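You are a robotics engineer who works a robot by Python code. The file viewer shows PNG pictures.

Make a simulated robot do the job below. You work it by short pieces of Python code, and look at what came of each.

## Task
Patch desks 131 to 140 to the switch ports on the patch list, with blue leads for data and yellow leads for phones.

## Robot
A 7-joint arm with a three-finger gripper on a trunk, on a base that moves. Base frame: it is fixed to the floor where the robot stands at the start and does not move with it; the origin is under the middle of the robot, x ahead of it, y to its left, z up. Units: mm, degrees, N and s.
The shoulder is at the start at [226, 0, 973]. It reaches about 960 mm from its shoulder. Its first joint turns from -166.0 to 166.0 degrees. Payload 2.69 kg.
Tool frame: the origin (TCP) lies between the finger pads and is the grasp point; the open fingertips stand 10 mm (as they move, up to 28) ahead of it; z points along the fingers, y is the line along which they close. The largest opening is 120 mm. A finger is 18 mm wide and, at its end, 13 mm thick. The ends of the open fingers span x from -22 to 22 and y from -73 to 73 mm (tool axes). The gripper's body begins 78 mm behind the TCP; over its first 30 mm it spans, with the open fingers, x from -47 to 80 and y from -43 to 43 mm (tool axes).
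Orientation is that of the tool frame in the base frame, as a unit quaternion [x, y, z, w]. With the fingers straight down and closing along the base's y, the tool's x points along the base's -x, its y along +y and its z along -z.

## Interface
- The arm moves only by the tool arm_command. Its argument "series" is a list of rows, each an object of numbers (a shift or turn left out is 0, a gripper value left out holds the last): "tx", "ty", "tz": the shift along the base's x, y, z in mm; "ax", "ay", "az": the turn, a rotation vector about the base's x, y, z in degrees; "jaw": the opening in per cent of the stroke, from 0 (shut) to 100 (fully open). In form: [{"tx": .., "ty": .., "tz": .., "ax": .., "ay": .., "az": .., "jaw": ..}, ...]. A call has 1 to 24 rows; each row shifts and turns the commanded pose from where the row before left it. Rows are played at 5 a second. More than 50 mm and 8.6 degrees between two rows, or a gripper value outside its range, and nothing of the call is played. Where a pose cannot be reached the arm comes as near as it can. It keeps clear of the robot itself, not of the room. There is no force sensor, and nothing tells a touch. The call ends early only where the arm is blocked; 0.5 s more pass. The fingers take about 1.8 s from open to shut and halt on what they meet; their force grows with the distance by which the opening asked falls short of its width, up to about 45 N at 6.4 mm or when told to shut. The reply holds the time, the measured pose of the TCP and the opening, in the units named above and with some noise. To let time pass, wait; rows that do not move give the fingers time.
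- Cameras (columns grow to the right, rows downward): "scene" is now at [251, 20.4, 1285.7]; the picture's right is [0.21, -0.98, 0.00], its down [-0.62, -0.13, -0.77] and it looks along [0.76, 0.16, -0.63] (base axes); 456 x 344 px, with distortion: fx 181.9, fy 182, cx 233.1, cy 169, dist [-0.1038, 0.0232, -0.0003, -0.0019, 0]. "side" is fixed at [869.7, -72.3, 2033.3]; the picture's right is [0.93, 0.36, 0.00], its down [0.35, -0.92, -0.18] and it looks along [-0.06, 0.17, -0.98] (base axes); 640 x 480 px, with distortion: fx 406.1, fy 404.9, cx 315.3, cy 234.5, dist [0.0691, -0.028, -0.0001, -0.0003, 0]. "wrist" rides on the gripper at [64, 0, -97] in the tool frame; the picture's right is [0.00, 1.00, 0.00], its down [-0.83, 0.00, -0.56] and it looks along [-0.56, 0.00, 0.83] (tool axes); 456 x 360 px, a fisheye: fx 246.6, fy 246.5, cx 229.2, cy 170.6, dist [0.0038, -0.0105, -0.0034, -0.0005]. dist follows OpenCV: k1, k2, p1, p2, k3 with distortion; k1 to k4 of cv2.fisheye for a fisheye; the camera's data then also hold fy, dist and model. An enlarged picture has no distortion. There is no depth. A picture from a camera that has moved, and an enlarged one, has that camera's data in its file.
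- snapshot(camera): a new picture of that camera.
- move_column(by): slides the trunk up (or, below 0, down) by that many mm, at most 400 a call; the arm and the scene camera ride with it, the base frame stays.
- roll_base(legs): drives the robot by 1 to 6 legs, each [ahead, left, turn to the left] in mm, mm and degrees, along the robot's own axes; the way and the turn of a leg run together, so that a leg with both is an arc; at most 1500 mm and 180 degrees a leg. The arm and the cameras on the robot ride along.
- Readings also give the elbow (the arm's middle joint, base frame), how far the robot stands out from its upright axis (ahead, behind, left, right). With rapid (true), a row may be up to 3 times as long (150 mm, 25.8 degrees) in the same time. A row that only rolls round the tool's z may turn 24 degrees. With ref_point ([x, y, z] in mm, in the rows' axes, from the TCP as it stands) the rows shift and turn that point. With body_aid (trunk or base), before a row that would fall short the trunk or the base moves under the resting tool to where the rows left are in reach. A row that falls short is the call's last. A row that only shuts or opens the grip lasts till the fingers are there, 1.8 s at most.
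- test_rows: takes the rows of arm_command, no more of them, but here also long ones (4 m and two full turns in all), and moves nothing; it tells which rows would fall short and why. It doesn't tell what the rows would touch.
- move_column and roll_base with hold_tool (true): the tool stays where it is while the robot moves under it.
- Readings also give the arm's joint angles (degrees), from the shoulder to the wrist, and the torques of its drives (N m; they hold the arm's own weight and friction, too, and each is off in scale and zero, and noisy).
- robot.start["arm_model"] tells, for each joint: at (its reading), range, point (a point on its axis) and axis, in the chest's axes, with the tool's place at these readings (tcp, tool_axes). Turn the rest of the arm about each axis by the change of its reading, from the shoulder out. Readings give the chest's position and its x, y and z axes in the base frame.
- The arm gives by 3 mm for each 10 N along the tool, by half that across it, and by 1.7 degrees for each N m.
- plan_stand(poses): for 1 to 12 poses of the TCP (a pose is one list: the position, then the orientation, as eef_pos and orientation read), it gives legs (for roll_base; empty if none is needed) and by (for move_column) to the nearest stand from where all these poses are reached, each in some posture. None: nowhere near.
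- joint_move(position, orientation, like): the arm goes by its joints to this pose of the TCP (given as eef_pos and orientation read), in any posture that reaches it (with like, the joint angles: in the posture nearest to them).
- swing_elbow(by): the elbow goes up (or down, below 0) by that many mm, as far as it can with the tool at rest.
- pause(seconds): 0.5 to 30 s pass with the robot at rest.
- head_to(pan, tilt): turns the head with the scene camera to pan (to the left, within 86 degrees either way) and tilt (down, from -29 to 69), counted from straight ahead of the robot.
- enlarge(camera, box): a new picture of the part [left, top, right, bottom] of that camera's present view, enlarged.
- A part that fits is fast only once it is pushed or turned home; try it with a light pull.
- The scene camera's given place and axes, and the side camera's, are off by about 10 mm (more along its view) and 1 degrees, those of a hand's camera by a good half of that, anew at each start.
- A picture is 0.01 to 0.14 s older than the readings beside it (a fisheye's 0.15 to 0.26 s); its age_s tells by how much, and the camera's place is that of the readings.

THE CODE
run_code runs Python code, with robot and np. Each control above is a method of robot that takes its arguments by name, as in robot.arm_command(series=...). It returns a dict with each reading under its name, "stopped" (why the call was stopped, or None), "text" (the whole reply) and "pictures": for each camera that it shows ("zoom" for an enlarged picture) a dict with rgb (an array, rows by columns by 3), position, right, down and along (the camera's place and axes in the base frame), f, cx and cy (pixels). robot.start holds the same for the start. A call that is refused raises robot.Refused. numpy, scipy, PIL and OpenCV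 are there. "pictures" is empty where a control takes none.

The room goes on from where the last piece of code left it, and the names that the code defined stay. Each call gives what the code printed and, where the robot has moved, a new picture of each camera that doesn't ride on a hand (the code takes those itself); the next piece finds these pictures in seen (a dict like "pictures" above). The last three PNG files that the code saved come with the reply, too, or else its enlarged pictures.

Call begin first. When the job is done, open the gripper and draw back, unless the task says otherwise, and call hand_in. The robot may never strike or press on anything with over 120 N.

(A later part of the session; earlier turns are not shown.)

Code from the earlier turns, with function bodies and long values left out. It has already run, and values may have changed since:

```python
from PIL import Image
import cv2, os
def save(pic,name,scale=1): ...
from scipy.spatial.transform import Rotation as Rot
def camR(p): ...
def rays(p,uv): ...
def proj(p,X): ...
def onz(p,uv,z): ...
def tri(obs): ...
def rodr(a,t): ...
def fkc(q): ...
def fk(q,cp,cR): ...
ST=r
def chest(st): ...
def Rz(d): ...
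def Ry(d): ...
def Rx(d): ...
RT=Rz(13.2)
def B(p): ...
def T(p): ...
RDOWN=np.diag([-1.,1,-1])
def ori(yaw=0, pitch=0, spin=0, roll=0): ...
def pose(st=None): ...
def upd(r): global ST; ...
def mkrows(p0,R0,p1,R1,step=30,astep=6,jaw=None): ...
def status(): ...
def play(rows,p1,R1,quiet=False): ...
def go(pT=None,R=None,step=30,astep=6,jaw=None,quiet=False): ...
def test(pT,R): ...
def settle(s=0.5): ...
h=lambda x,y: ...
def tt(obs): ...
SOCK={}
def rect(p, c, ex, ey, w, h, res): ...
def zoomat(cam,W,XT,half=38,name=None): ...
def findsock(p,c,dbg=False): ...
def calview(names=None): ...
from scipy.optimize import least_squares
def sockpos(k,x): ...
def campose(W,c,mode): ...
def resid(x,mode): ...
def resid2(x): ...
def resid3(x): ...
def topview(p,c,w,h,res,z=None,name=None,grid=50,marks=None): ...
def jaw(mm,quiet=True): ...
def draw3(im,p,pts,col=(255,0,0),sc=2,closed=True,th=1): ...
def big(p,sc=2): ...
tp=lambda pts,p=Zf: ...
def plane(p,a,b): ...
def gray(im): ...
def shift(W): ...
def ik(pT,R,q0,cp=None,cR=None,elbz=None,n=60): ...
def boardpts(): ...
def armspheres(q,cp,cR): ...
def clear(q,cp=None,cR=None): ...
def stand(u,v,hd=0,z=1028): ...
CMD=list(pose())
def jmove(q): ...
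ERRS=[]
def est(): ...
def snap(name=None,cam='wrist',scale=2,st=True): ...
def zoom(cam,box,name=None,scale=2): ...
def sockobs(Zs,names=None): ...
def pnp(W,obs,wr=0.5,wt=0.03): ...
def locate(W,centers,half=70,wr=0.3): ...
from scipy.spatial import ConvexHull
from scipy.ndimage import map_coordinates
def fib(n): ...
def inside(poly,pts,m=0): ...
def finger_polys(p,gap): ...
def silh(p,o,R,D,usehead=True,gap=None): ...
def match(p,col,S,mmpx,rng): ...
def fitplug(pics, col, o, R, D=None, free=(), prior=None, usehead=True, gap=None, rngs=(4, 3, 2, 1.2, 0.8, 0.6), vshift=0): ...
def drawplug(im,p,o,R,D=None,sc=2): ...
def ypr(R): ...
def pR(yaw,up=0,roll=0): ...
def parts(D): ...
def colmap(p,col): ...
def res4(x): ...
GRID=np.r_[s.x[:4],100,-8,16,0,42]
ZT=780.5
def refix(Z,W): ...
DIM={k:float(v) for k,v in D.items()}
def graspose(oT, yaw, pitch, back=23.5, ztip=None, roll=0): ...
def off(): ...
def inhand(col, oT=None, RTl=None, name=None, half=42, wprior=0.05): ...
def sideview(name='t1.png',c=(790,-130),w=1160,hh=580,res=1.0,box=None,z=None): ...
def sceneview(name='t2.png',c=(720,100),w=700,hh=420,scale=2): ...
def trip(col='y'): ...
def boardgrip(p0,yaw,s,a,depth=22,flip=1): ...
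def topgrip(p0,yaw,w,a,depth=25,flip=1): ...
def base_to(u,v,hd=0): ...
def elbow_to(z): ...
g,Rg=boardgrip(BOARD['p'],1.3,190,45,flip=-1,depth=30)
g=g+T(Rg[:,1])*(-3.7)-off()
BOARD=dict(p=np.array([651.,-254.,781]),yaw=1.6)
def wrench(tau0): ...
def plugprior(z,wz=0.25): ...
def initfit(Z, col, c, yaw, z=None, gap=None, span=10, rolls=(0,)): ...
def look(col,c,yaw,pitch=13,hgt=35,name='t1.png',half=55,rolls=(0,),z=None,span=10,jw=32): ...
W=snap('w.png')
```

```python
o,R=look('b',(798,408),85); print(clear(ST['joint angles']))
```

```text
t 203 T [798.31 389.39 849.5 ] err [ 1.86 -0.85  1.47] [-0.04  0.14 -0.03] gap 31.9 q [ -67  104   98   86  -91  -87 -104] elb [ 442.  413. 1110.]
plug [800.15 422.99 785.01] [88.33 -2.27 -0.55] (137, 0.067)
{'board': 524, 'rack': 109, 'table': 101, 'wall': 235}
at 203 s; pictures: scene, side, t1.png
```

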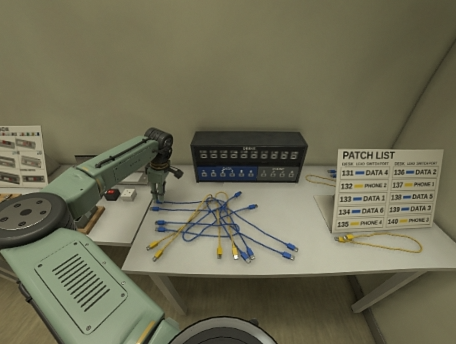

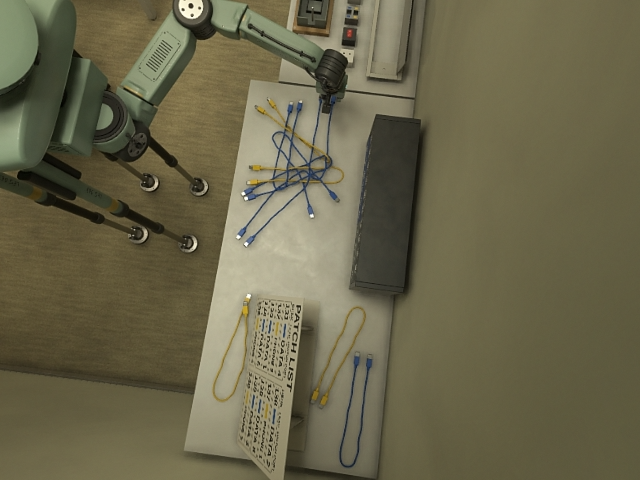

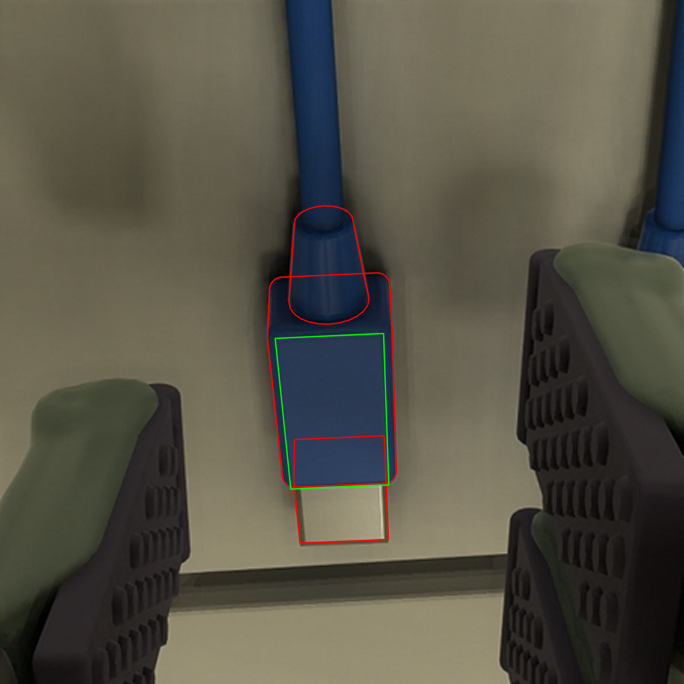

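```python
HOLD={}
def grab(col,o,R,pitch=13,back=23.5,jw=27,dz=None,lift=35,name='t1.png',roll=0,flat=True):
    oT=T(o); y,up,rl=ypr(R)
    cz=(oT-11.8*T(R[:,0]))[2]
    ztip=(ZT-0.4+0.5*np.clip(cz-786.6,-3,1)) if dz is None else ZT+dz
    g,Rg=graspose(np.r_[oT[:2],cz],y,pitch,back,ztip,roll); g=g-off()
    go(g+[0,0,22],Rg,jaw=jw/1.2,quiet=True); go(g+[0,0,5],step=9,quiet=True); t0=np.array(ST['joint torques'])
    go(g,step=5,quiet=True); settle(); F=wrench(t0)
    ot=(o-B(g+off()))@Rg; Rt=Rg.T@R
    gp=jaw(0); print('down force',F.round(1),'gap',gp)
    go(g+[0,0,lift],step=9,quiet=True)
    Rt=Rg.T@pR(y,up,roll); ot[1]=0.7
    H=inhand(col,ot,Rt,None); HOLD.update(col=col,o=H[0],R=H[1],gap=ST['finger_gap'])
    Image.fromarray(drawplug(big(H[3],1.3),H[3],H[2]['tcp']+H[2]['tR']@H[0],H[2]['tR']@H[1],sc=1.3)).save(name)
RS=lambda: RT@Rz(GRID[3])
def toolfor(oT,Rp=None):
    Rp=RS() if Rp is None else Rp; Rtool=Rp@HOLD['R'].T
    return np.array(oT)-T(Rtool@HOLD['o']),Rtool
def preins(k,d): return toolfor(SOCK[k]-Rz(GRID[3])@[d,0,0])
grab('b',o,R)
go([815,350,880],ori(65,13),step=15); go([835,270,880],ori(20,13),step=15,astep=5)
g,Rg=preins('D1',35); go(g-off()+[0,0,10],Rg,step=15); print(clear(ST['joint angles']))
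W=snap('w.png')
```

```text
down force [ 0.4 -0.5 -1.9] gap 14.7
inhand [-22.53   0.49  33.47] world ypr [87.    0.32  0.75] (112, 0.062) gap 14.7
t 210 T [815.04 349.93 881.7 ] err [ 0.04 -0.07  1.7 ] [-0.02 -0.01 -0.22] gap 14.7 q [-66 105  94  89 -92 -86 -88] elb [ 446.  407. 1124.]
t 212 T [836.07 270.53 882.4 ] err [1.07 0.53 2.4 ] [-0.04  0.05  0.02] gap 14.7 q [-64 102  90  94 -92 -81 -51] elb [ 456.  404. 1108.]
t 213 T [864.94 234.69 865.1 ] err [1.62 0.96 1.44] [-0.04  0.05 -0.24] gap 14.7 q [-59  99  90  90 -93 -79 -33] elb [ 488.  391. 1086.]
{'board': 442, 'rack': 35, 'table': 116, 'wall': 185}
at 214 s; pictures: scene, side, t1.png, w.png
```

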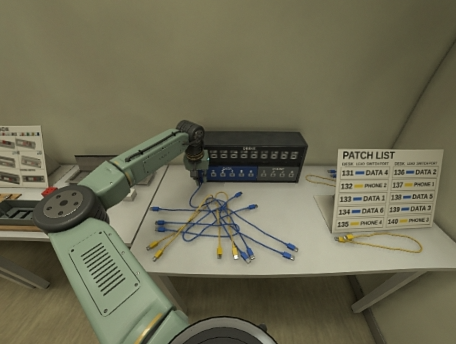

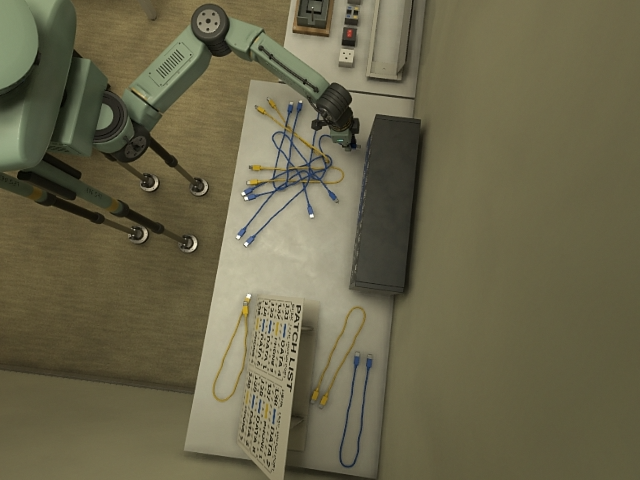

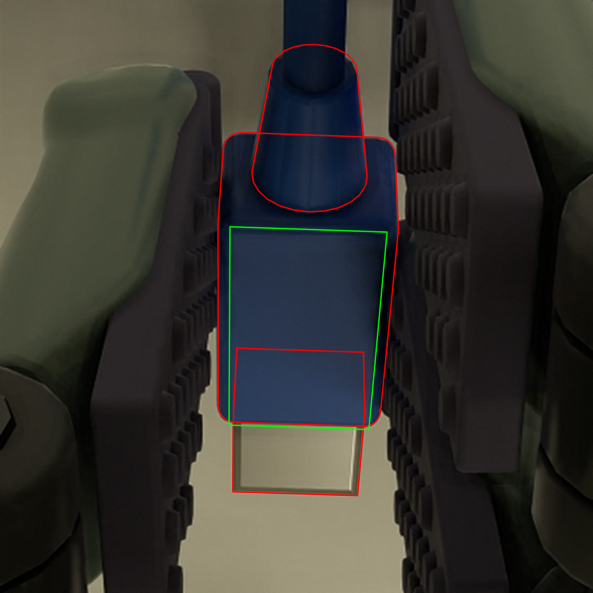

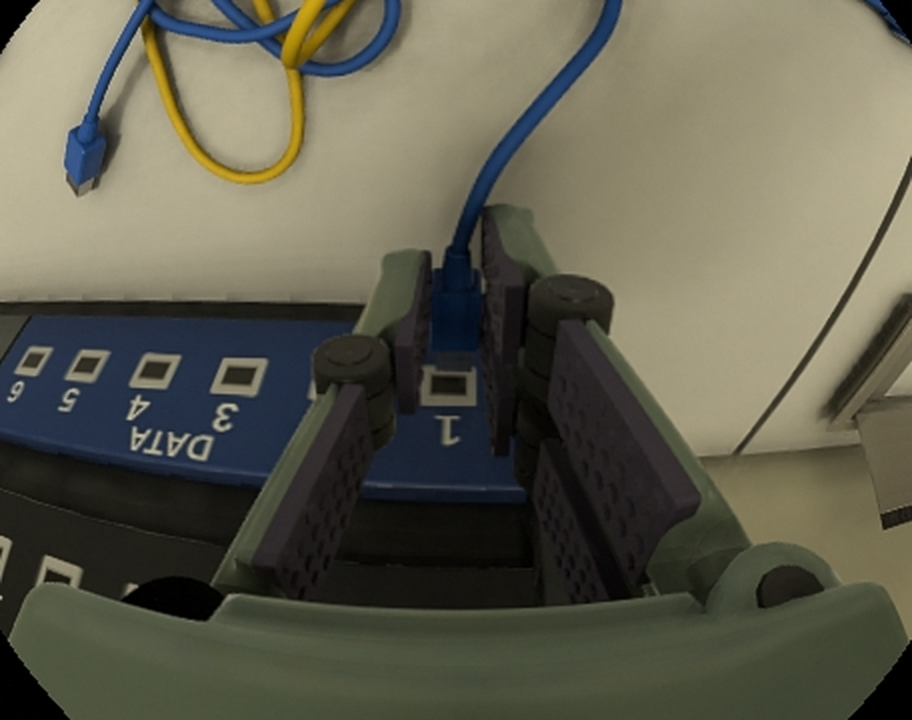

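```python
FR=dict(W=21.0,H=19.2,w=13.3,h=9.3)
USED=set()
def sockedges(k,F=None):
    F=F or FR; c=SOCK[k]; ey=Rz(GRID[3])@[0,1,0]; ez=np.array([0,0,1.]); P=[];N=[];G=[]
    for (w,hh,sg,mg) in ((F['W'],F['H'],1,2.2),(F['w'],F['h'],-1,0.8)):
        if sg<0 and k in USED: continue
        for s in (-1,1):
            for t in np.linspace(-1,1,9):
                P.append(c+ey*s*w/2+ez*t*(hh/2-mg)); N.append(ey*s); G.append(sg)
                P.append(c+ez*s*hh/2+ey*t*(w/2-mg)); N.append(ez*s); G.append(sg)
    return B(np.array(P)),B(np.array(N)),np.array(G)
def plugpoly(p,o,R):
    uv=proj(p,o+np.vstack(parts(DIM)[:3])@R.T); return uv[ConvexHull(uv).vertices]
def sockfit(Zs,names,held=True,free=False,rngs=(3.5,2.5,1.5,0.8,0.45,0.45),dt0=None,wr=1.0):
    # returns correction (dt, drotvec) of the camera pose; all Zs share one camera place
    o0=np.array(Zs[0]['position']); x=np.zeros(10); x[:3]=0 if dt0 is None else dt0
    def cam(X,x): return o0+(X-o0-x[:3])@Rot.from_rotvec(x[3:6],degrees=True).as_matrix()
    def Fx(x): return {k:FR[k]+x[6+i] for i,k in enumerate('WHwh')}
    for rng in rngs:
        M=[]
        for Z in Zs:
            im=np.asarray(Z['rgb']).astype(np.float32); g=cv2.GaussianBlur(im[...,:2].mean(2),(0,0),0.6); Hh,Ww=g.shape
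            occ=finger_polys(Z,ST['finger_gap'])
            if held: occ.append(plugpoly(Z,Z['tcp']+Z['tR']@HOLD['o'],Z['tR']@HOLD['R']))
            for k in names:
                P,N,G=sockedges(k,Fx(x)); uv=proj(Z,cam(P,x)); ok=(uv[:,0]>5)&(uv[:,0]<Ww-5)&(uv[:,1]>5)&(uv[:,1]<Hh-5)&(((cam(P,x)-o0)@Z['along'])>20)
                if ok.sum()<8: continue
                for f in occ: ok&=~inside(f,uv,3)
                if k in USED: ok&=~inside(plugpoly(Z,cam(B(SOCK[k]),x),RS()),uv,3)
                ds=np.arange(-rng,rng+.001,0.04); ok&=(G>0)|(rng<2)
                Q=cam((P[:,None]+ds[None,:,None]*N[:,None]).reshape(-1,3),x); q=proj(Z,Q); val=map_coordinates(g,[q[:,1],q[:,0]],order=1,mode='nearest').reshape(len(P),-1)
                dd=5; gr=(val[:,:-2*dd]-val[:,2*dd:])*G[:,None]; dm=ds[dd:-dd]; j=(gr*np.exp(-0.3*(dm/rng)**2)).argmax(1); gm=gr[np.arange(len(P)),j]
                ok&=(gm>0.25*np.percentile(val,90))&(gm>8)&(j>0)&(j<len(dm)-1)
                if ok.sum()<6: continue
                d=cam(P+dm[j][:,None]*N,x)-o0; M.append((k,ok,d/np.linalg.norm(d,axis=1)[:,None]))
        if not M: print('no sockets seen'); return None
        def f(x):
            res=[]; dR=Rot.from_rotvec(x[3:6],degrees=True).as_matrix(); o=o0+x[:3]; nx=RS()[:,0]
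            for k,ok,d in M:
                P,N,G=sockedges(k,Fx(x)); D=d[ok]@dR.T; X=o+D*(((P[ok]-o)@nx)/(D@nx))[:,None]
                e=((X-P[ok])*N[ok]).sum(1)*np.abs(D@nx)**0.5; sc=max(0.07,rng/6); res.append(np.sign(e)*sc*np.sqrt(np.log1p((e/sc)**2)))
            return np.r_[np.concatenate(res),0.03*x[:3],wr*0.4*x[3:6],x[6:]*(0.02 if free and rng<1 else 100)]
        s=least_squares(f,x,max_nfev=10); x=s.x
    return x,{k:int(ok.sum()) for k,ok,d in M},round(float(np.sqrt(np.mean(s.fun[:-10]**2))),3)
g,Rg=preins('D1',33); go(g-off(),Rg,step=8); W=snap()
Z1=zoom('wrist',[180,112,276,222]); Z2=zoom('wrist',[10,150,150,240])
print(sockfit([Z1,Z2],['D1','D3','D4','D5'],free=True))
print(sockfit([Z1],['D1']))
save(Z1,'t1.png',1.5)
```

```text
t 215 T [865.8  233.97 854.4 ] err [0.74 0.4  0.98] [-0.16  0.05 -0.13] gap 14.7 q [-59  98  90  90 -92 -79 -33] elb [ 486.  390. 1082.]
(array([-0.36,  0.73, -0.01, -0.06, -0.  ,  0.18,  0.06,  0.13, -0.18, -0.25]), {'D1': 69, 'D3': 72, 'D4': 67, 'D5': 68}, 0.06)
(array([-2.47,  0.48,  2.12, -0.06,  0.12,  0.02,  0.  , -0.  ,  0.  , -0.  ]), {'D1': 56}, 0.033)
at 215 s; pictures: scene, side, t1.png
```

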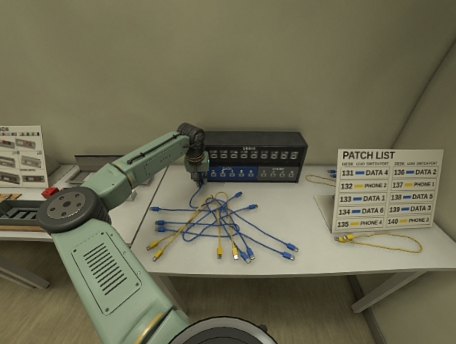

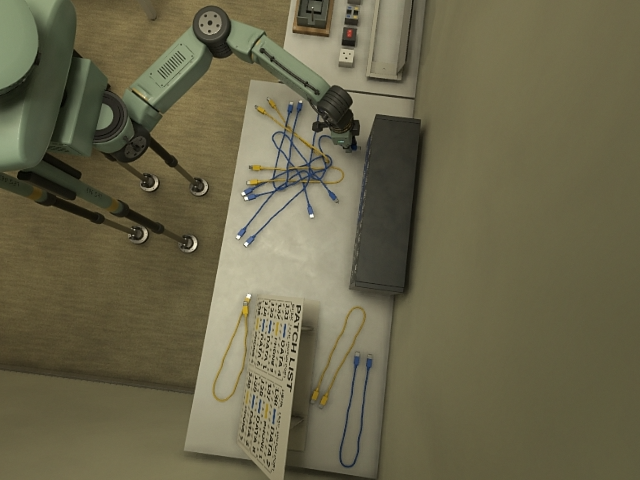

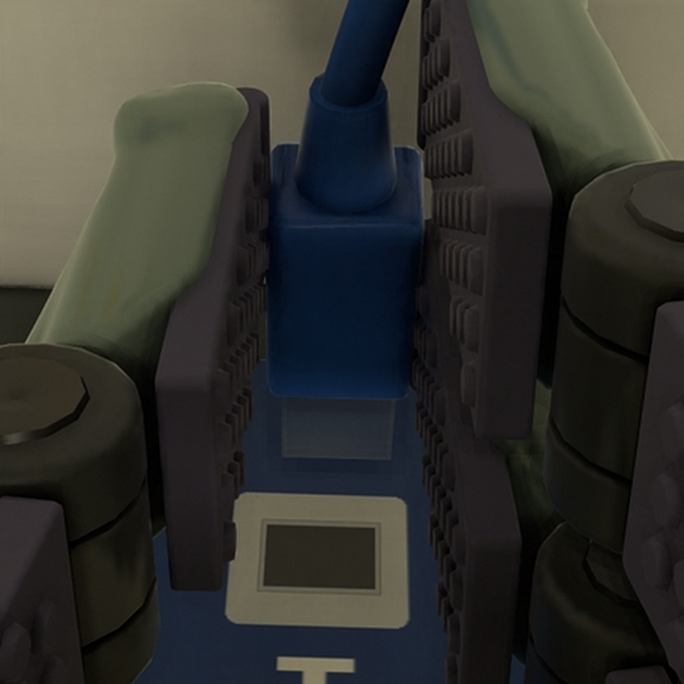

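```python
FR=dict(W=21.06,H=19.33,w=13.12,h=9.05)
print(sockfit([Z1],['D1']))
def align(k,d=33,name=None,others=True):
    g,Rg=preins(k,d); go(g-off(),Rg,step=8,quiet=True); W=snap()
    Z1=zoom('wrist',[180,112,276,222]); o=W['tcp']+W['tR']@HOLD['o']; R=W['tR']@HOLD['R']
    o2,R2,_,q,_=fitplug([Z1],HOLD['col'],o,R,gap=ST['finger_gap']+1,prior=lambda a,b:np.r_[(a-o)*0.25,Rot.from_matrix(b@R.T).as_rotvec(degrees=True)*0.03],rngs=(2,1.2,0.8,0.6))
    print('plug in hand moved',T(o2-o),ypr(R2)-ypr(R),q)
    Zs=[Z1]; names=[k]
    if others:
        row=[n for n in SOCK if (n[0]=='1')==(k[0]=='1') and 70<abs(SOCK[n][1]-SOCK[k][1])<150]
        r_=[n for n in row if SOCK[n][1]<SOCK[k][1] and n not in USED]; l_=[n for n in row if SOCK[n][1]>SOCK[k][1] and n not in USED]
        if r_: Zs.append(zoom('wrist',[10,150,150,240])); names+=r_
        elif l_: Zs.append(zoom('wrist',[310,150,450,240])); names+=l_
    res=sockfit(Zs,names); x=res[0]; print('cam corr',T(x[:3]),T(x[3:6]),res[1:])
    dR=Rot.from_rotvec(x[3:6],degrees=True).as_matrix(); c=np.array(W['position'])
    HOLD['o']=(o2-W['tcp'])@W['tR']; HOLD['R']=W['tR'].T@R2
    po=c+x[:3]+dR@(o2-c); pR_=dR@R2
    print('plug vs socket',T(po)-SOCK[k],'ypr',ypr(pR_)-[GRID[3],0,0])
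    if name: Image.fromarray(drawplug(big(Z1,1.3),Z1,o2,R2,sc=1.3)).save(name)
    # commanded pose that puts the body face on the panel
    Rc=RS()@pR_.T; Rn=Rc@CMD[1]; pn=B(SOCK[k])+Rc@(CMD[0]-po)
    HOLD['home']=(T(pn),Rn); HOLD['k']=k
def push(ds,fmax=25,start=16):
    p,Rn=HOLD['home']; ax=Rz(GRID[3])@[1,0,0]
    go(p-ax*(start+4),Rn,step=8,quiet=True); go(p-ax*start,step=4,quiet=True); settle(); t0=np.array(ST['joint torques']); e0=T(pose()[0]-CMD[0]); HOLD['t0']=t0
    return more(ds,fmax)
def more(ds,fmax=25,dv=0,dz=0):
    p,Rn=HOLD['home']; ax=Rz(GRID[3])@[1,0,0]
    for d in ds:
        go(p+ax*d+[0,dv,dz],step=2,quiet=True); settle(); F=wrench(HOLD['t0'])
        print('d',d,'F',F.round(1),'err',(T(pose()[0]-CMD[0])-off()).round(1),'rot',T(Rot.from_matrix(pose()[1]@CMD[1].T).as_rotvec(degrees=True)).round(2),'gap',ST['finger_gap'])
        if F[0]>fmax or np.linalg.norm(F)>fmax*1.3: break
    return F
align('D1',name='t1.png')
push([-12,-10,-8,-5,-3,-1],fmax=15)
W=snap(); Z=zoom('wrist',[180,112,276,222],'t2.png',1.5)
```

```text
(array([-0.86,  0.88,  0.37, -0.02,  0.03,  0.04, -0.  ,  0.  ,  0.  , -0.  ]), {'D1': 69}, 0.062)
plug in hand moved [-0.25  0.08  0.21] [ 0.57 -0.31  0.71] (85, 0.053)
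cam corr [0.27 0.92 0.27] [-0.08  0.07  0.18] ({'D1': 69, 'D3': 70, 'D4': 68}, 0.059)
plug vs socket [-33.35   1.13   0.03] ypr [ 0.49 -0.45  0.48]
d -12 F [-0.1  0.  -1. ] err [0.6 0.9 0.1] rot [-0.13 -0.01 -0.27] gap 14.7
d -10 F [ 2.1  0.1 -2.4] err [0.5 0.5 1.5] rot [-0.13 -0.01 -0.27] gap 14.7
d -8 F [ 3.6 -0.1 -2.6] err [-1.7 -0.4  0.7] rot [-0.16 -0.02 -0.03] gap 14.7
d -5 F [ 4.9  0.2 -2.7] err [-0.7 -0.   1.4] rot [-0.16 -0.02 -0.03] gap 14.7
d -3 F [ 7.8  0.7 -2. ] err [-2.9  0.5  1.2] rot [-0.25  0.23 -0.06] gap 14.7
d -1 F [11.   0.5 -2.6] err [-4.3  0.3  1.9] rot [-0.25  0.35  0.06] gap 14.7
at 225 s; pictures: scene, side, t1.png, t2.png
```

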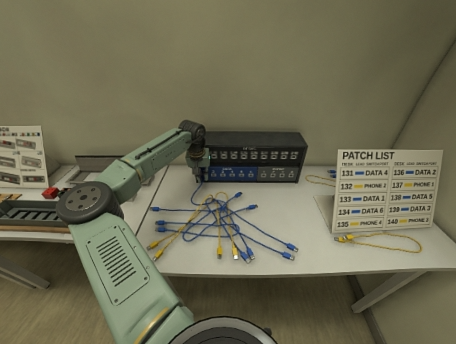

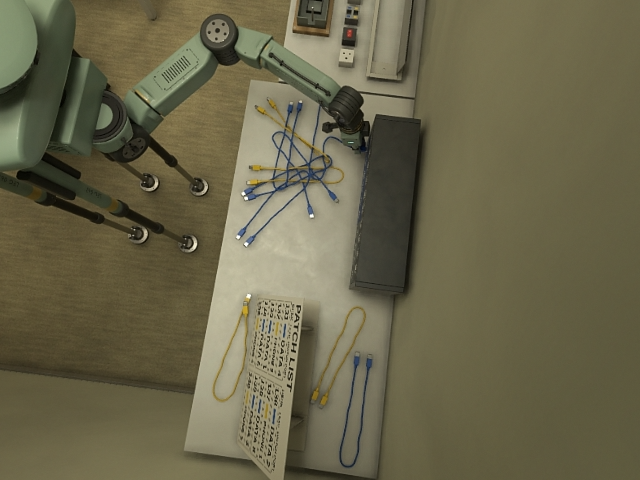

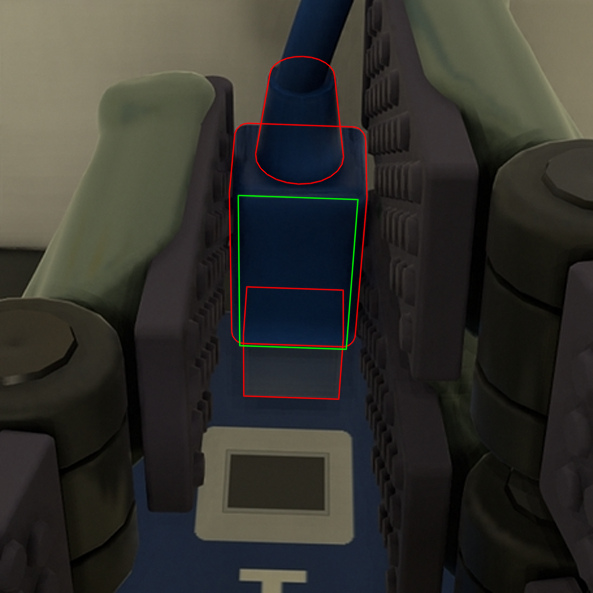

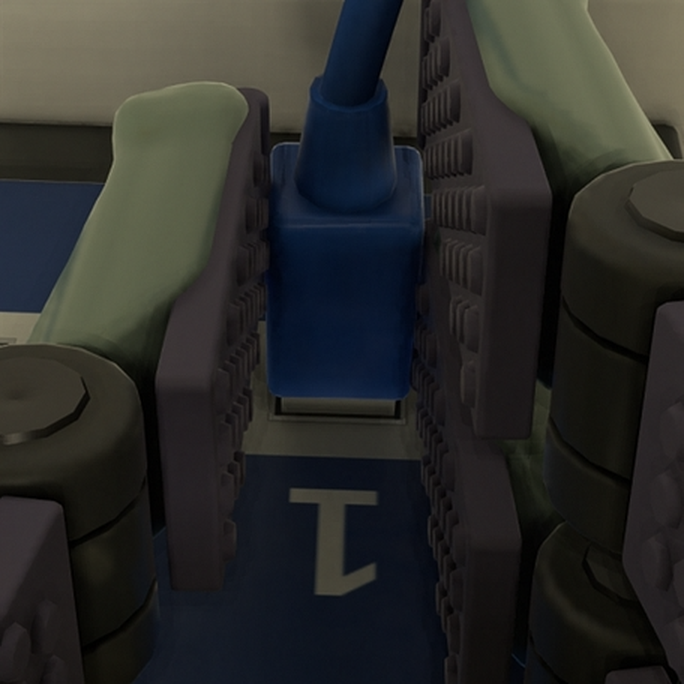

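```python
def gapleft(name=None,refit=True):
    W=snap(); Z=zoom('wrist',[190,112,266,212]); o=W['tcp']+W['tR']@HOLD['o']; R=W['tR']@HOLD['R']
    if refit:
        o2,R2,_,q,_=fitplug([Z],HOLD['col'],o,R,gap=ST['finger_gap']+1,usehead=False,prior=lambda a,b:np.r_[(a-o)*0.25,Rot.from_matrix(b@R.T).as_rotvec(degrees=True)*0.05],rngs=(2.5,1.2,0.8,0.6))
    else: o2,R2=o,R
    Rs=RS(); xs=np.arange(-3,16,0.05); g=cv2.GaussianBlur(Z['rgb'].astype(np.float32)[...,0],(0,0),0.7)
    prof=0
    for y in np.linspace(-5,5,11):
        uv=proj(Z,o2+(np.c_[xs,np.full(len(xs),y),np.full(len(xs),FR['H']/2)])@Rs.T); prof=prof+map_coordinates(g,[uv[:,1],uv[:,0]],order=1,mode='nearest')/11
    d=prof[:-8]-prof[8:]; gp=xs[4+d.argmax()]
    print('gap left %.1f'%gp,'slip',T(o2-o).round(1),(ypr(R2)-ypr(R)).round(1))
    if name: save(Z,name,1.3)
    return gp
gapleft()
more([1,2.5,4,5.5],fmax=22); gapleft('t1.png')
```

```text
gap left 3.9 slip [-0.  -0.1  0.1] [-0.1  0.3 -0.1]
d 1 F [ 7.8 -1.  -1.7] err [-2.7 -0.1  0. ] rot [-0.16  0.21  0.2 ] gap 14.7
d 2.5 F [11.3  0.1 -2.3] err [-1.2 -0.1 -0.6] rot [-0.25  0.35  0.06] gap 14.7
d 4 F [15.4  0.6 -1.7] err [-2.6 -0.2 -0.4] rot [-0.07  0.67 -0.15] gap 14.7
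d 5.5 F [18.5  0.7 -1.7] err [-3.9 -0.1 -0.3] rot [-0.16  0.91 -0.17] gap 14.7
gap left -0.3 slip [-0.1 -0.1  0.1] [-0.1  0.4 -0.2]
at 230 s; pictures: scene, side, t1.png
```

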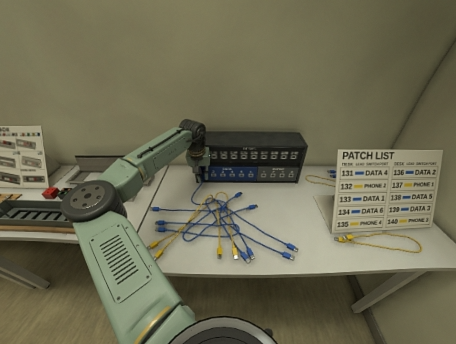

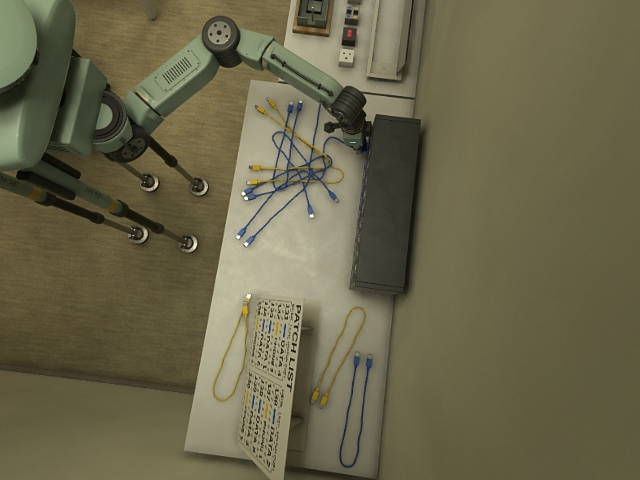

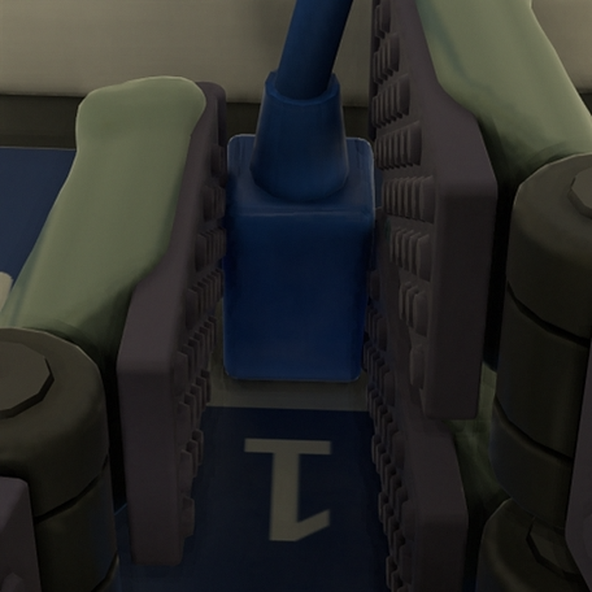

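```python
more([0,-2]); gapleft(refit=False)
def release(up=60,jw=25):
    p,Rn=HOLD['home']; go(p+[-0.3,0,0],step=2,quiet=True); jaw(jw); USED.add(HOLD['k'])
    go(p+[-6,0,25],step=9,quiet=True); go(p+[-25,0,up],step=20,quiet=True)
release(); W=snap('w.png')
```

```text
d 0 F [ 4.2  0.6 -1.4] err [ 2.5  0.1 -0.6] rot [-0.26  0.24  0.06] gap 14.7
d -2 F [-3.1  0.4 -1.2] err [ 4.3  0.  -0.9] rot [-0.18 -0.36 -0.14] gap 14.7
gap left 0.0 slip [0. 0. 0.] [0. 0. 0.]
at 236 s; pictures: scene, side, w.png
```

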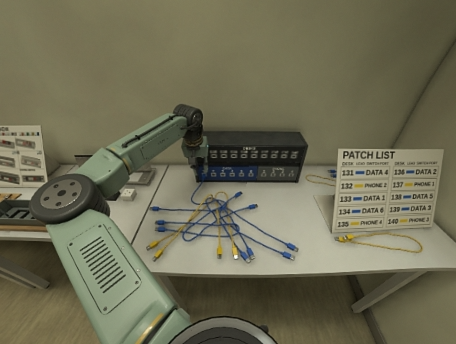

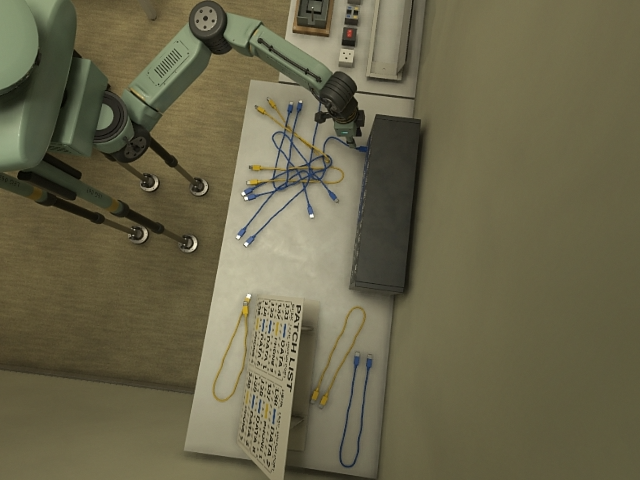

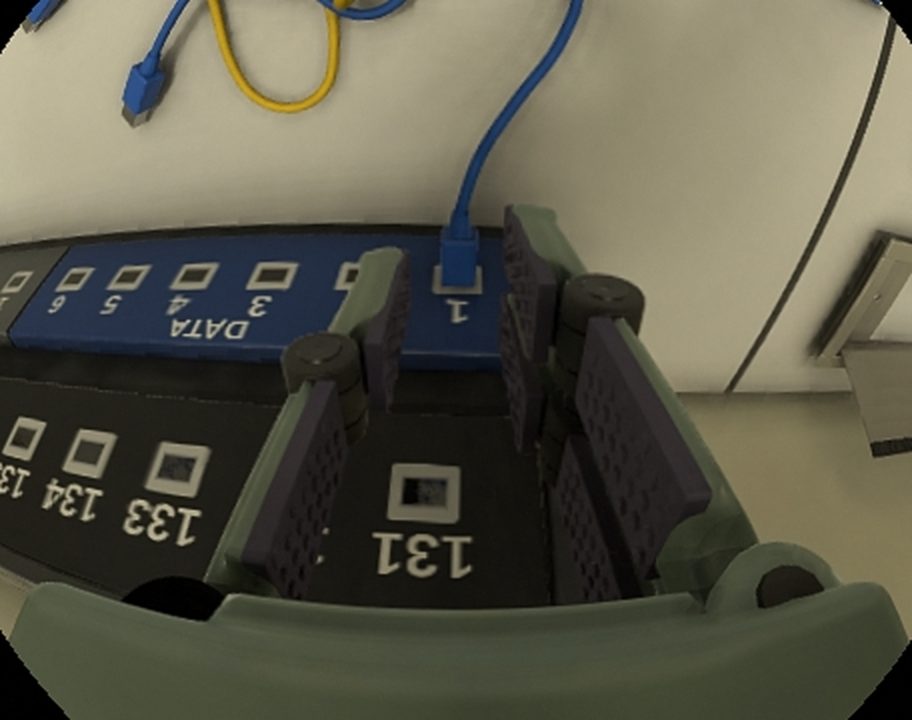

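```python
FREEZE=[False]; ERRS[:]=ERRS[:-3][-4:]
def est():
    p,R=pose(); e=p-CMD[0]
    if FREEZE[0]: return p,R
    if not ERRS or np.abs(ERRS[-1]-e).max()>0.25: ERRS.append(e)
    return CMD[0]+np.mean(ERRS[-4:],0),R
def go(pT=None,R=None,step=30,astep=6,jaw=None,quiet=False):
    p1=CMD[0] if pT is None else B(pT); R1=CMD[1] if R is None else R
    ok=play(mkrows(CMD[0],CMD[1],p1,R1,step,astep,jaw),p1,R1,quiet)
    if not ok: ERRS.clear(); ERRS.append(np.zeros(3))
    elif not FREEZE[0] and T(p1)[2]>825: est()
    return ok
_push=push
def push(ds,fmax=25,start=16):
    FREEZE[0]=True; return _push(ds,fmax,start)
_release=release
def release(up=60,jw=25):
    _release(up,jw); FREEZE[0]=False
PLAN={'D1':'133','D2':'136','D3':'139','D4':'131','D5':'138','D6':'134','P1':'137','P2':'132','P3':'140','P4':'135'}
go([830,150,920],ori(-20,13))
o,R=look('b',(842,86),-46,rolls=(0,30,-30))
```

```text
t 237 T [831.48 151.12 920.4 ] err [1.48 1.12 0.4 ] [0.25 0.16 0.01] gap 25.2 q [-57 102  84  98 -98 -83 -22] elb [ 490.  378. 1115.]
t 239 T [831.7   97.76 848.1 ] err [ 2.08 -1.06  0.07] [ 0.06  0.04 -0.28] gap 32.2 q [-53  95  87  98 -96 -79   1] elb [ 517.  366. 1062.]
plug [849.73  74.54 787.33] [-41.68 -13.13  18.33] (115, 0.036)
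at 239 s; pictures: scene, side, t1.png
```

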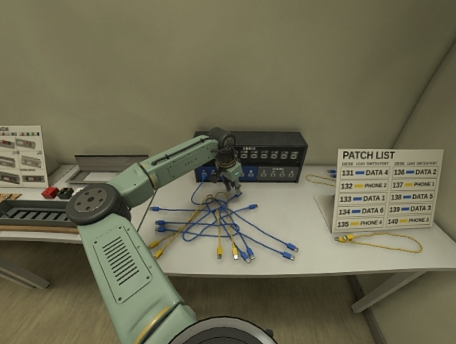

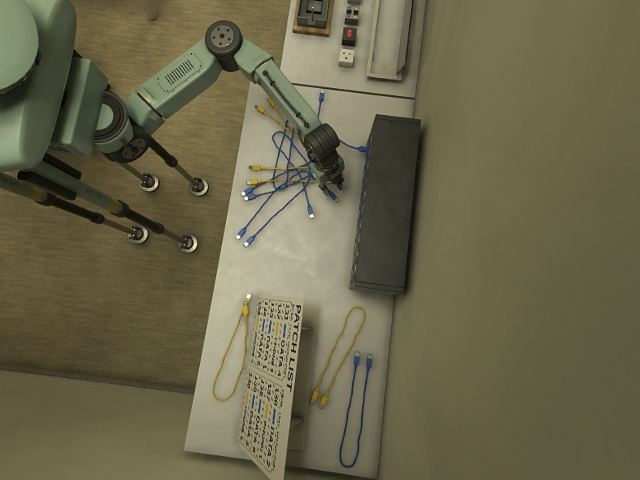

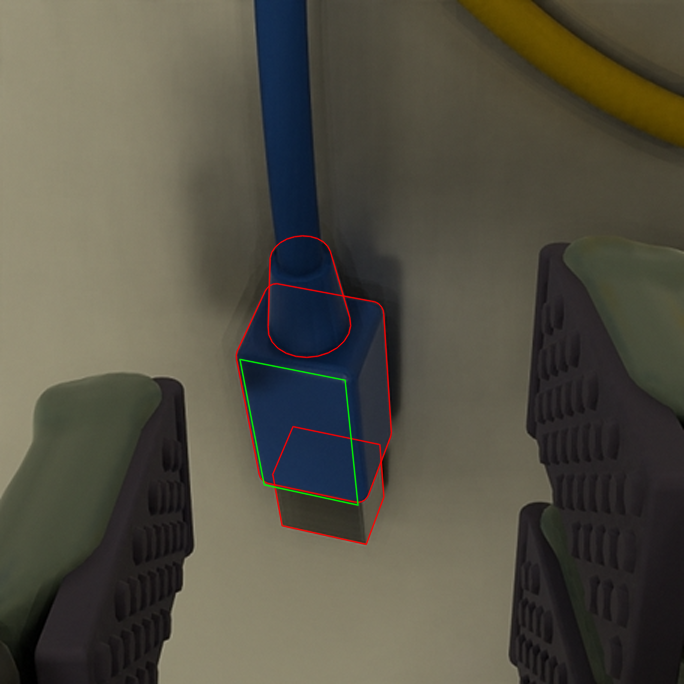

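```python
def gpose(o,R,rel=13,rollfrac=1.0,jw=25,ztab=None,ox=None,minz=27.):
    y,up,rl=ypr(R); Rg=pR(y,up,rl*rollfrac)@Ry(-rel)@RDOWN; ztab=ZT-0.3 if ztab is None else ztab
    C=np.array([[x,s*yy,28.] for s,xs in((-1,(-9,9)),(1,(-22,22))) for x in xs for yy in(7,jw/2+11.5)])
    c=o-R[:,0]*16; off_=(o-c)@Rg   # grip line passes 16 mm behind the body face
    for zt in np.arange(minz,45,0.1):
        x=-(22+(1.8+(28-zt)*np.sin(np.radians(rel)))/np.cos(np.radians(rel))) if ox is None else ox
        ot=np.array([x,0.6+off_[1],zt]); p=o-Rg@ot
        if (p+C@Rg.T)[:,2].min()>=ztab: break
    return T(p),Rg,ot
def grab(col,o,R,rel=13,rollfrac=1.0,jw=25,dz=0,lift=35,name='t1.png',ox=None,minz=27.):
    Ps=parts(DIM); low=min((o+P@R.T)[:,2].min() for P in Ps[:3])
    ztab=ZT-0.4+0.5*np.clip(low-ZT,-3,1)+dz
    g,Rg,ot=gpose(o,R,rel,rollfrac,jw,ztab,ox,minz); print('low %.1f'%(low-ZT),'grip',ot); g=g-off(); ax=T(Rg[:,2])
    go(g-ax*24,Rg,jaw=jw/1.2,quiet=True); FREEZE[0]=True; go(g-ax*6,step=9,quiet=True); t0=np.array(ST['joint torques'])
    go(g,step=6,quiet=True); settle(); F=wrench(t0)
    gp=jaw(0); print('down force',F.round(1),'gap',gp)
    go(g+[0,0,lift],step=9,quiet=True); FREEZE[0]=False
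    HOLD.update(col=col,o=ot,R=Rg.T@R); rehand(name)
def rehand(name='t1.png'):
    H=inhand(HOLD['col'],HOLD['o'],HOLD['R'],None); HOLD.update(o=H[0],R=H[1],gap=ST['finger_gap'])
    print('rel',Rot.from_matrix(RDOWN@H[1]).as_euler('ZYX',degrees=True))
    if name: Image.fromarray(drawplug(big(H[3],1.1),H[3],H[2]['tcp']+H[2]['tR']@H[0],H[2]['tR']@H[1],sc=1.1)).save(name)
def carry(oT,yaw,up=0,roll=0,step=15,astep=5):
    g,Rg=toolfor(oT,pR(yaw,up,roll)); return go(g-off(),Rg,step=step,astep=astep,quiet=True)
def boxclear():
    P=np.array([[-47,y,z] for y in(-20,20) for z in(-82,-125)]+[[-22,y,28] for y in (7,20)]); d=((P-HOLD['o'])@HOLD['R'])[:,0]; return d[:4].max().round(1),d[4:].max().round(1)
def plugin(k,name='t2.png'):
    print('box/finger beyond face',boxclear())
    g,Rg=preins(k,35); go(g-off()+[0,0,12],Rg,step=15,astep=5,quiet=True); status()
    align(k); F=push([-11,-8,-4,-1,1.5,3.5],fmax=17); gp=gapleft(name)
    return gp
def finish(name='w.png'):
    more([0,-2]); gp=gapleft(refit=False)
    if gp<0.9: release(); print(HOLD['k'],'done')
    else: print('NOT SEATED')
grab('b',o,R,rel=14)
```

```text
low -1.1 grip [-23.88   0.6   27.9 ]
down force [ 0.2 -0.1 -0.6] gap 14.9
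inhand [-23.9    0.7   29.57] world ypr [-41.75 -12.49  19.05] (117, 0.072) gap 14.9
rel [ 0.1  13.39  0.54]
at 245 s; pictures: scene, side, t1.png
```

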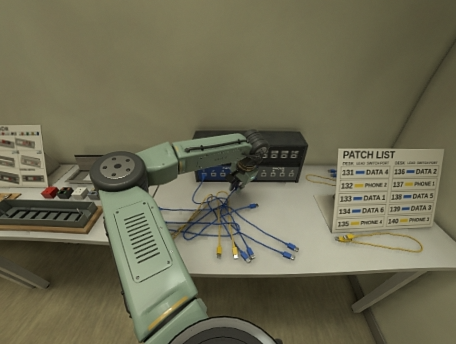

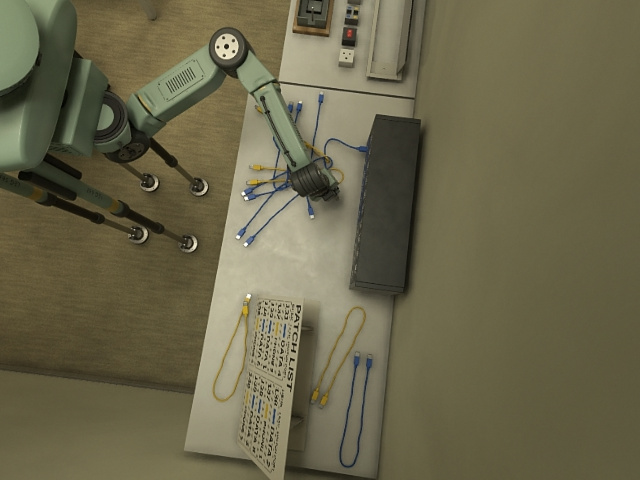

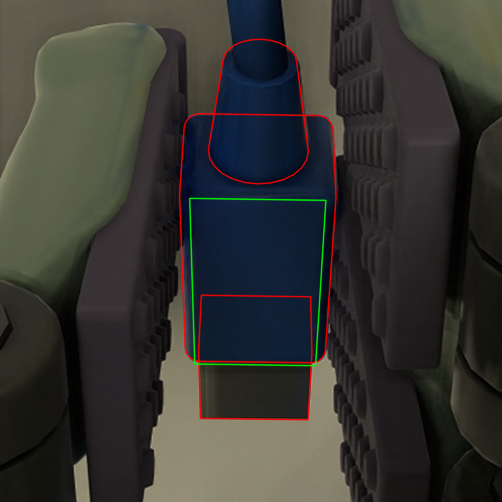

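```python
carry([870,110,835],-15)
gp=plugin('D3')
if gp<0.6: finish()
```

```text
box/finger beyond face (np.float64(-3.3), np.float64(-2.2))
t 248 T [863.18 149.65 863.3 ] err [ 1.34 -0.06  1.89] [-0.33  0.08 -0.3 ] gap 14.9 q [-53  99  89  94 -90 -80 -42] elb [ 515.  366. 1087.]
plug in hand moved [-0.41 -0.09  0.37] [-0.48 -0.25 -0.23] (92, 0.055)
cam corr [-0.11  0.24 -0.28] [-0.13 -0.04  0.01] ({'D3': 72, 'D5': 72, 'D6': 72}, 0.057)
plug vs socket [-33.65  -0.21  -0.28] ypr [-0.74 -0.14 -0.48]
d -11 F [ 1.5 -0.9 -0.2] err [-0.5 -0.9 -1. ] rot [-0.19  0.25 -0.38] gap 14.9
d -8 F [ 2.7 -1.2  0.5] err [-0.5 -1.   0.7] rot [-0.18  0.36 -0.38] gap 14.9
d -4 F [ 6.2 -0.2  0.3] err [-1.8 -0.9  1. ] rot [-0.14  0.23  0.21] gap 14.9
d -1 F [8.6 1.  0.1] err [-3.4 -0.1  0.4] rot [-0.33  0.38 -0.05] gap 14.9
d 1.5 F [ 8.1 -0.5  0.9] err [-1.5 -0.1  1.8] rot [-0.23  0.37  0.07] gap 14.9
d 3.5 F [11.2  0.9 -0.6] err [-3.3 -0.1  1.8] rot [-0.32  0.49 -0.05] gap 14.9
gap left -0.2 slip [-0.1 -0.1  0.3] [-0.3  1.   0.3]
d 0 F [ 2.7  1.2 -0.4] err [-0.   0.   1.5] rot [-0.27  0.02  0.08] gap 14.9
d -2 F [-3.1  1.9  1. ] err [1.9 0.1 1.4] rot [-0.27 -0.1  -0.03] gap 14.9
gap left 0.2 slip [0. 0. 0.] [0. 0. 0.]
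D3 done
at 265 s; pictures: scene, side, t2.png
```

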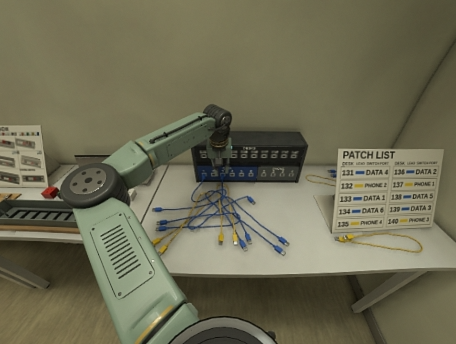

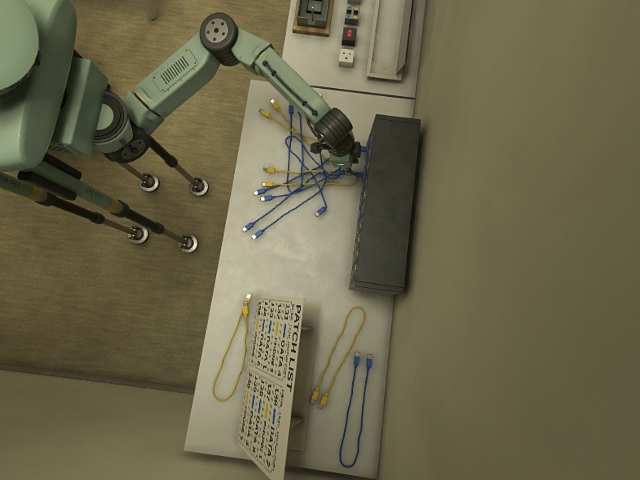

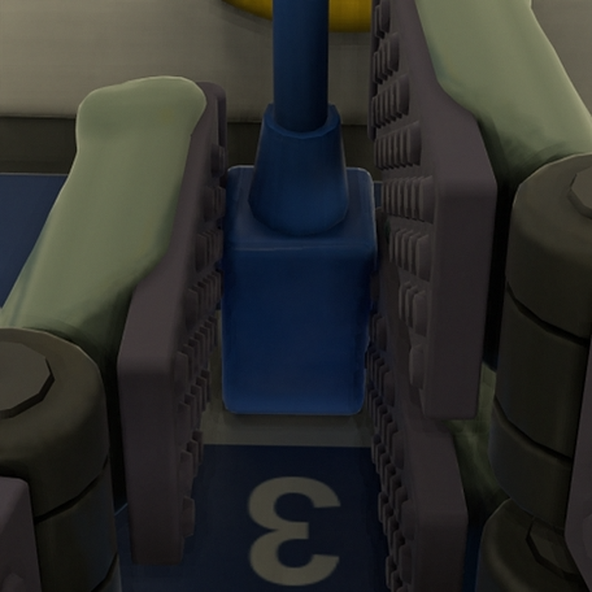

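```python
def overview(c=(740,170),w=600,hh=420,res=0.6,at=None,name='t1.png'):
    at=at or [c[0]+45,c[1],1010]
    go(at,ori(0,-8),jaw=100,quiet=True); W=snap(); 
    S=rect(W,[c[0],c[1],ZT+8],[0,-1,0],[-1,0,0],w,hh,res)
    uv=proj(W,B([[c[0],c[1],ZT]]))[0]
    Z=zoom('wrist',[110,0,350,240]); im=topview(Z,c,w,hh,res); im0=topview(W,c,w,hh,res)
    m=rect(dict(Z,rgb=np.full_like(Z['rgb'],255)),[c[0],c[1],ZT+7],[0,-1,0],[-1,0,0],w,hh,res)[...,0]>250
    im0[m]=im[m]; Image.fromarray(im0).save(name); return W
go([830,160,980]); W=overview()
```

```text
t 266 T [833.56 161.32 981.3 ] err [3.56 1.32 1.3 ] [-0.26  0.02 -0.03] gap 24.8 q [ -57  108   80   95 -100  -88  -42] elb [ 486.  367. 1147.]
at 268 s; pictures: scene, side, t1.png
```

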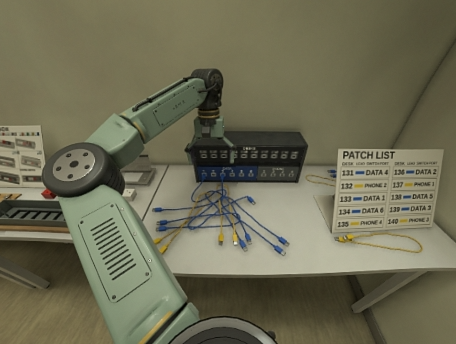

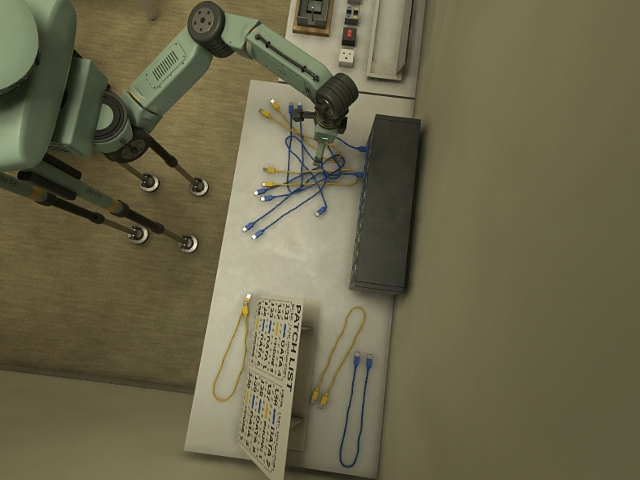

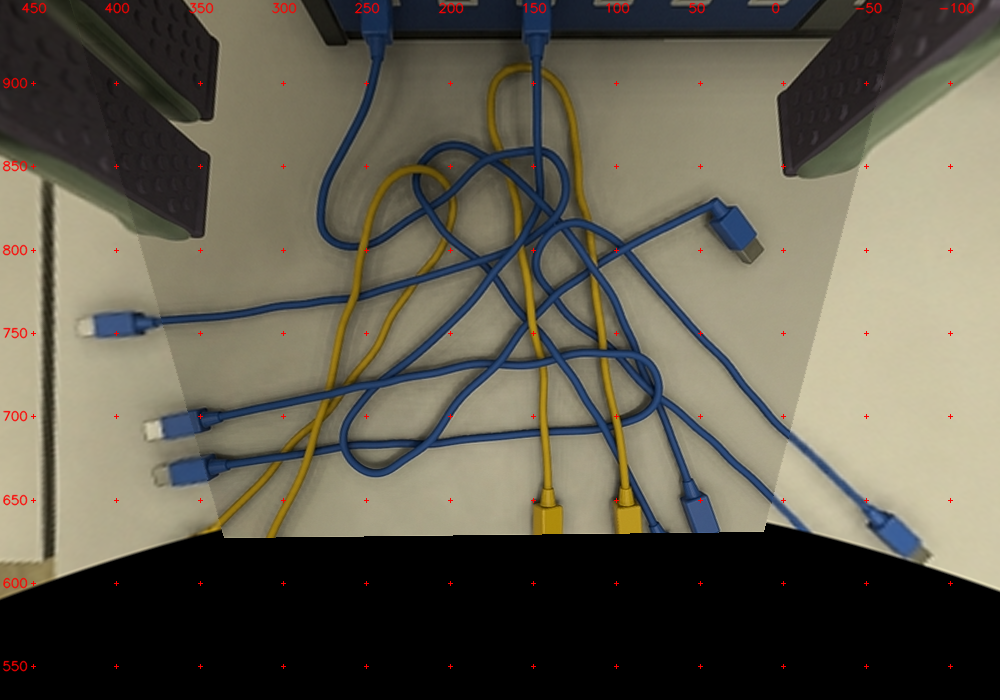

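```python
go([800,-80,1050],ori(0,0),jaw=25); sideview('t1.png',(700,170),560,400,0.6);
```

```text
t 270 T [ 801.4  -79.6 1049.9] err [ 1.4  0.4 -0.1] [ 0.14  0.21 -0.1 ] gap 30.0 q [ -22  116   84   74 -114 -103  -56] elb [ 583.  194. 1195.]
at 270 s; pictures: scene, side, t1.png
```

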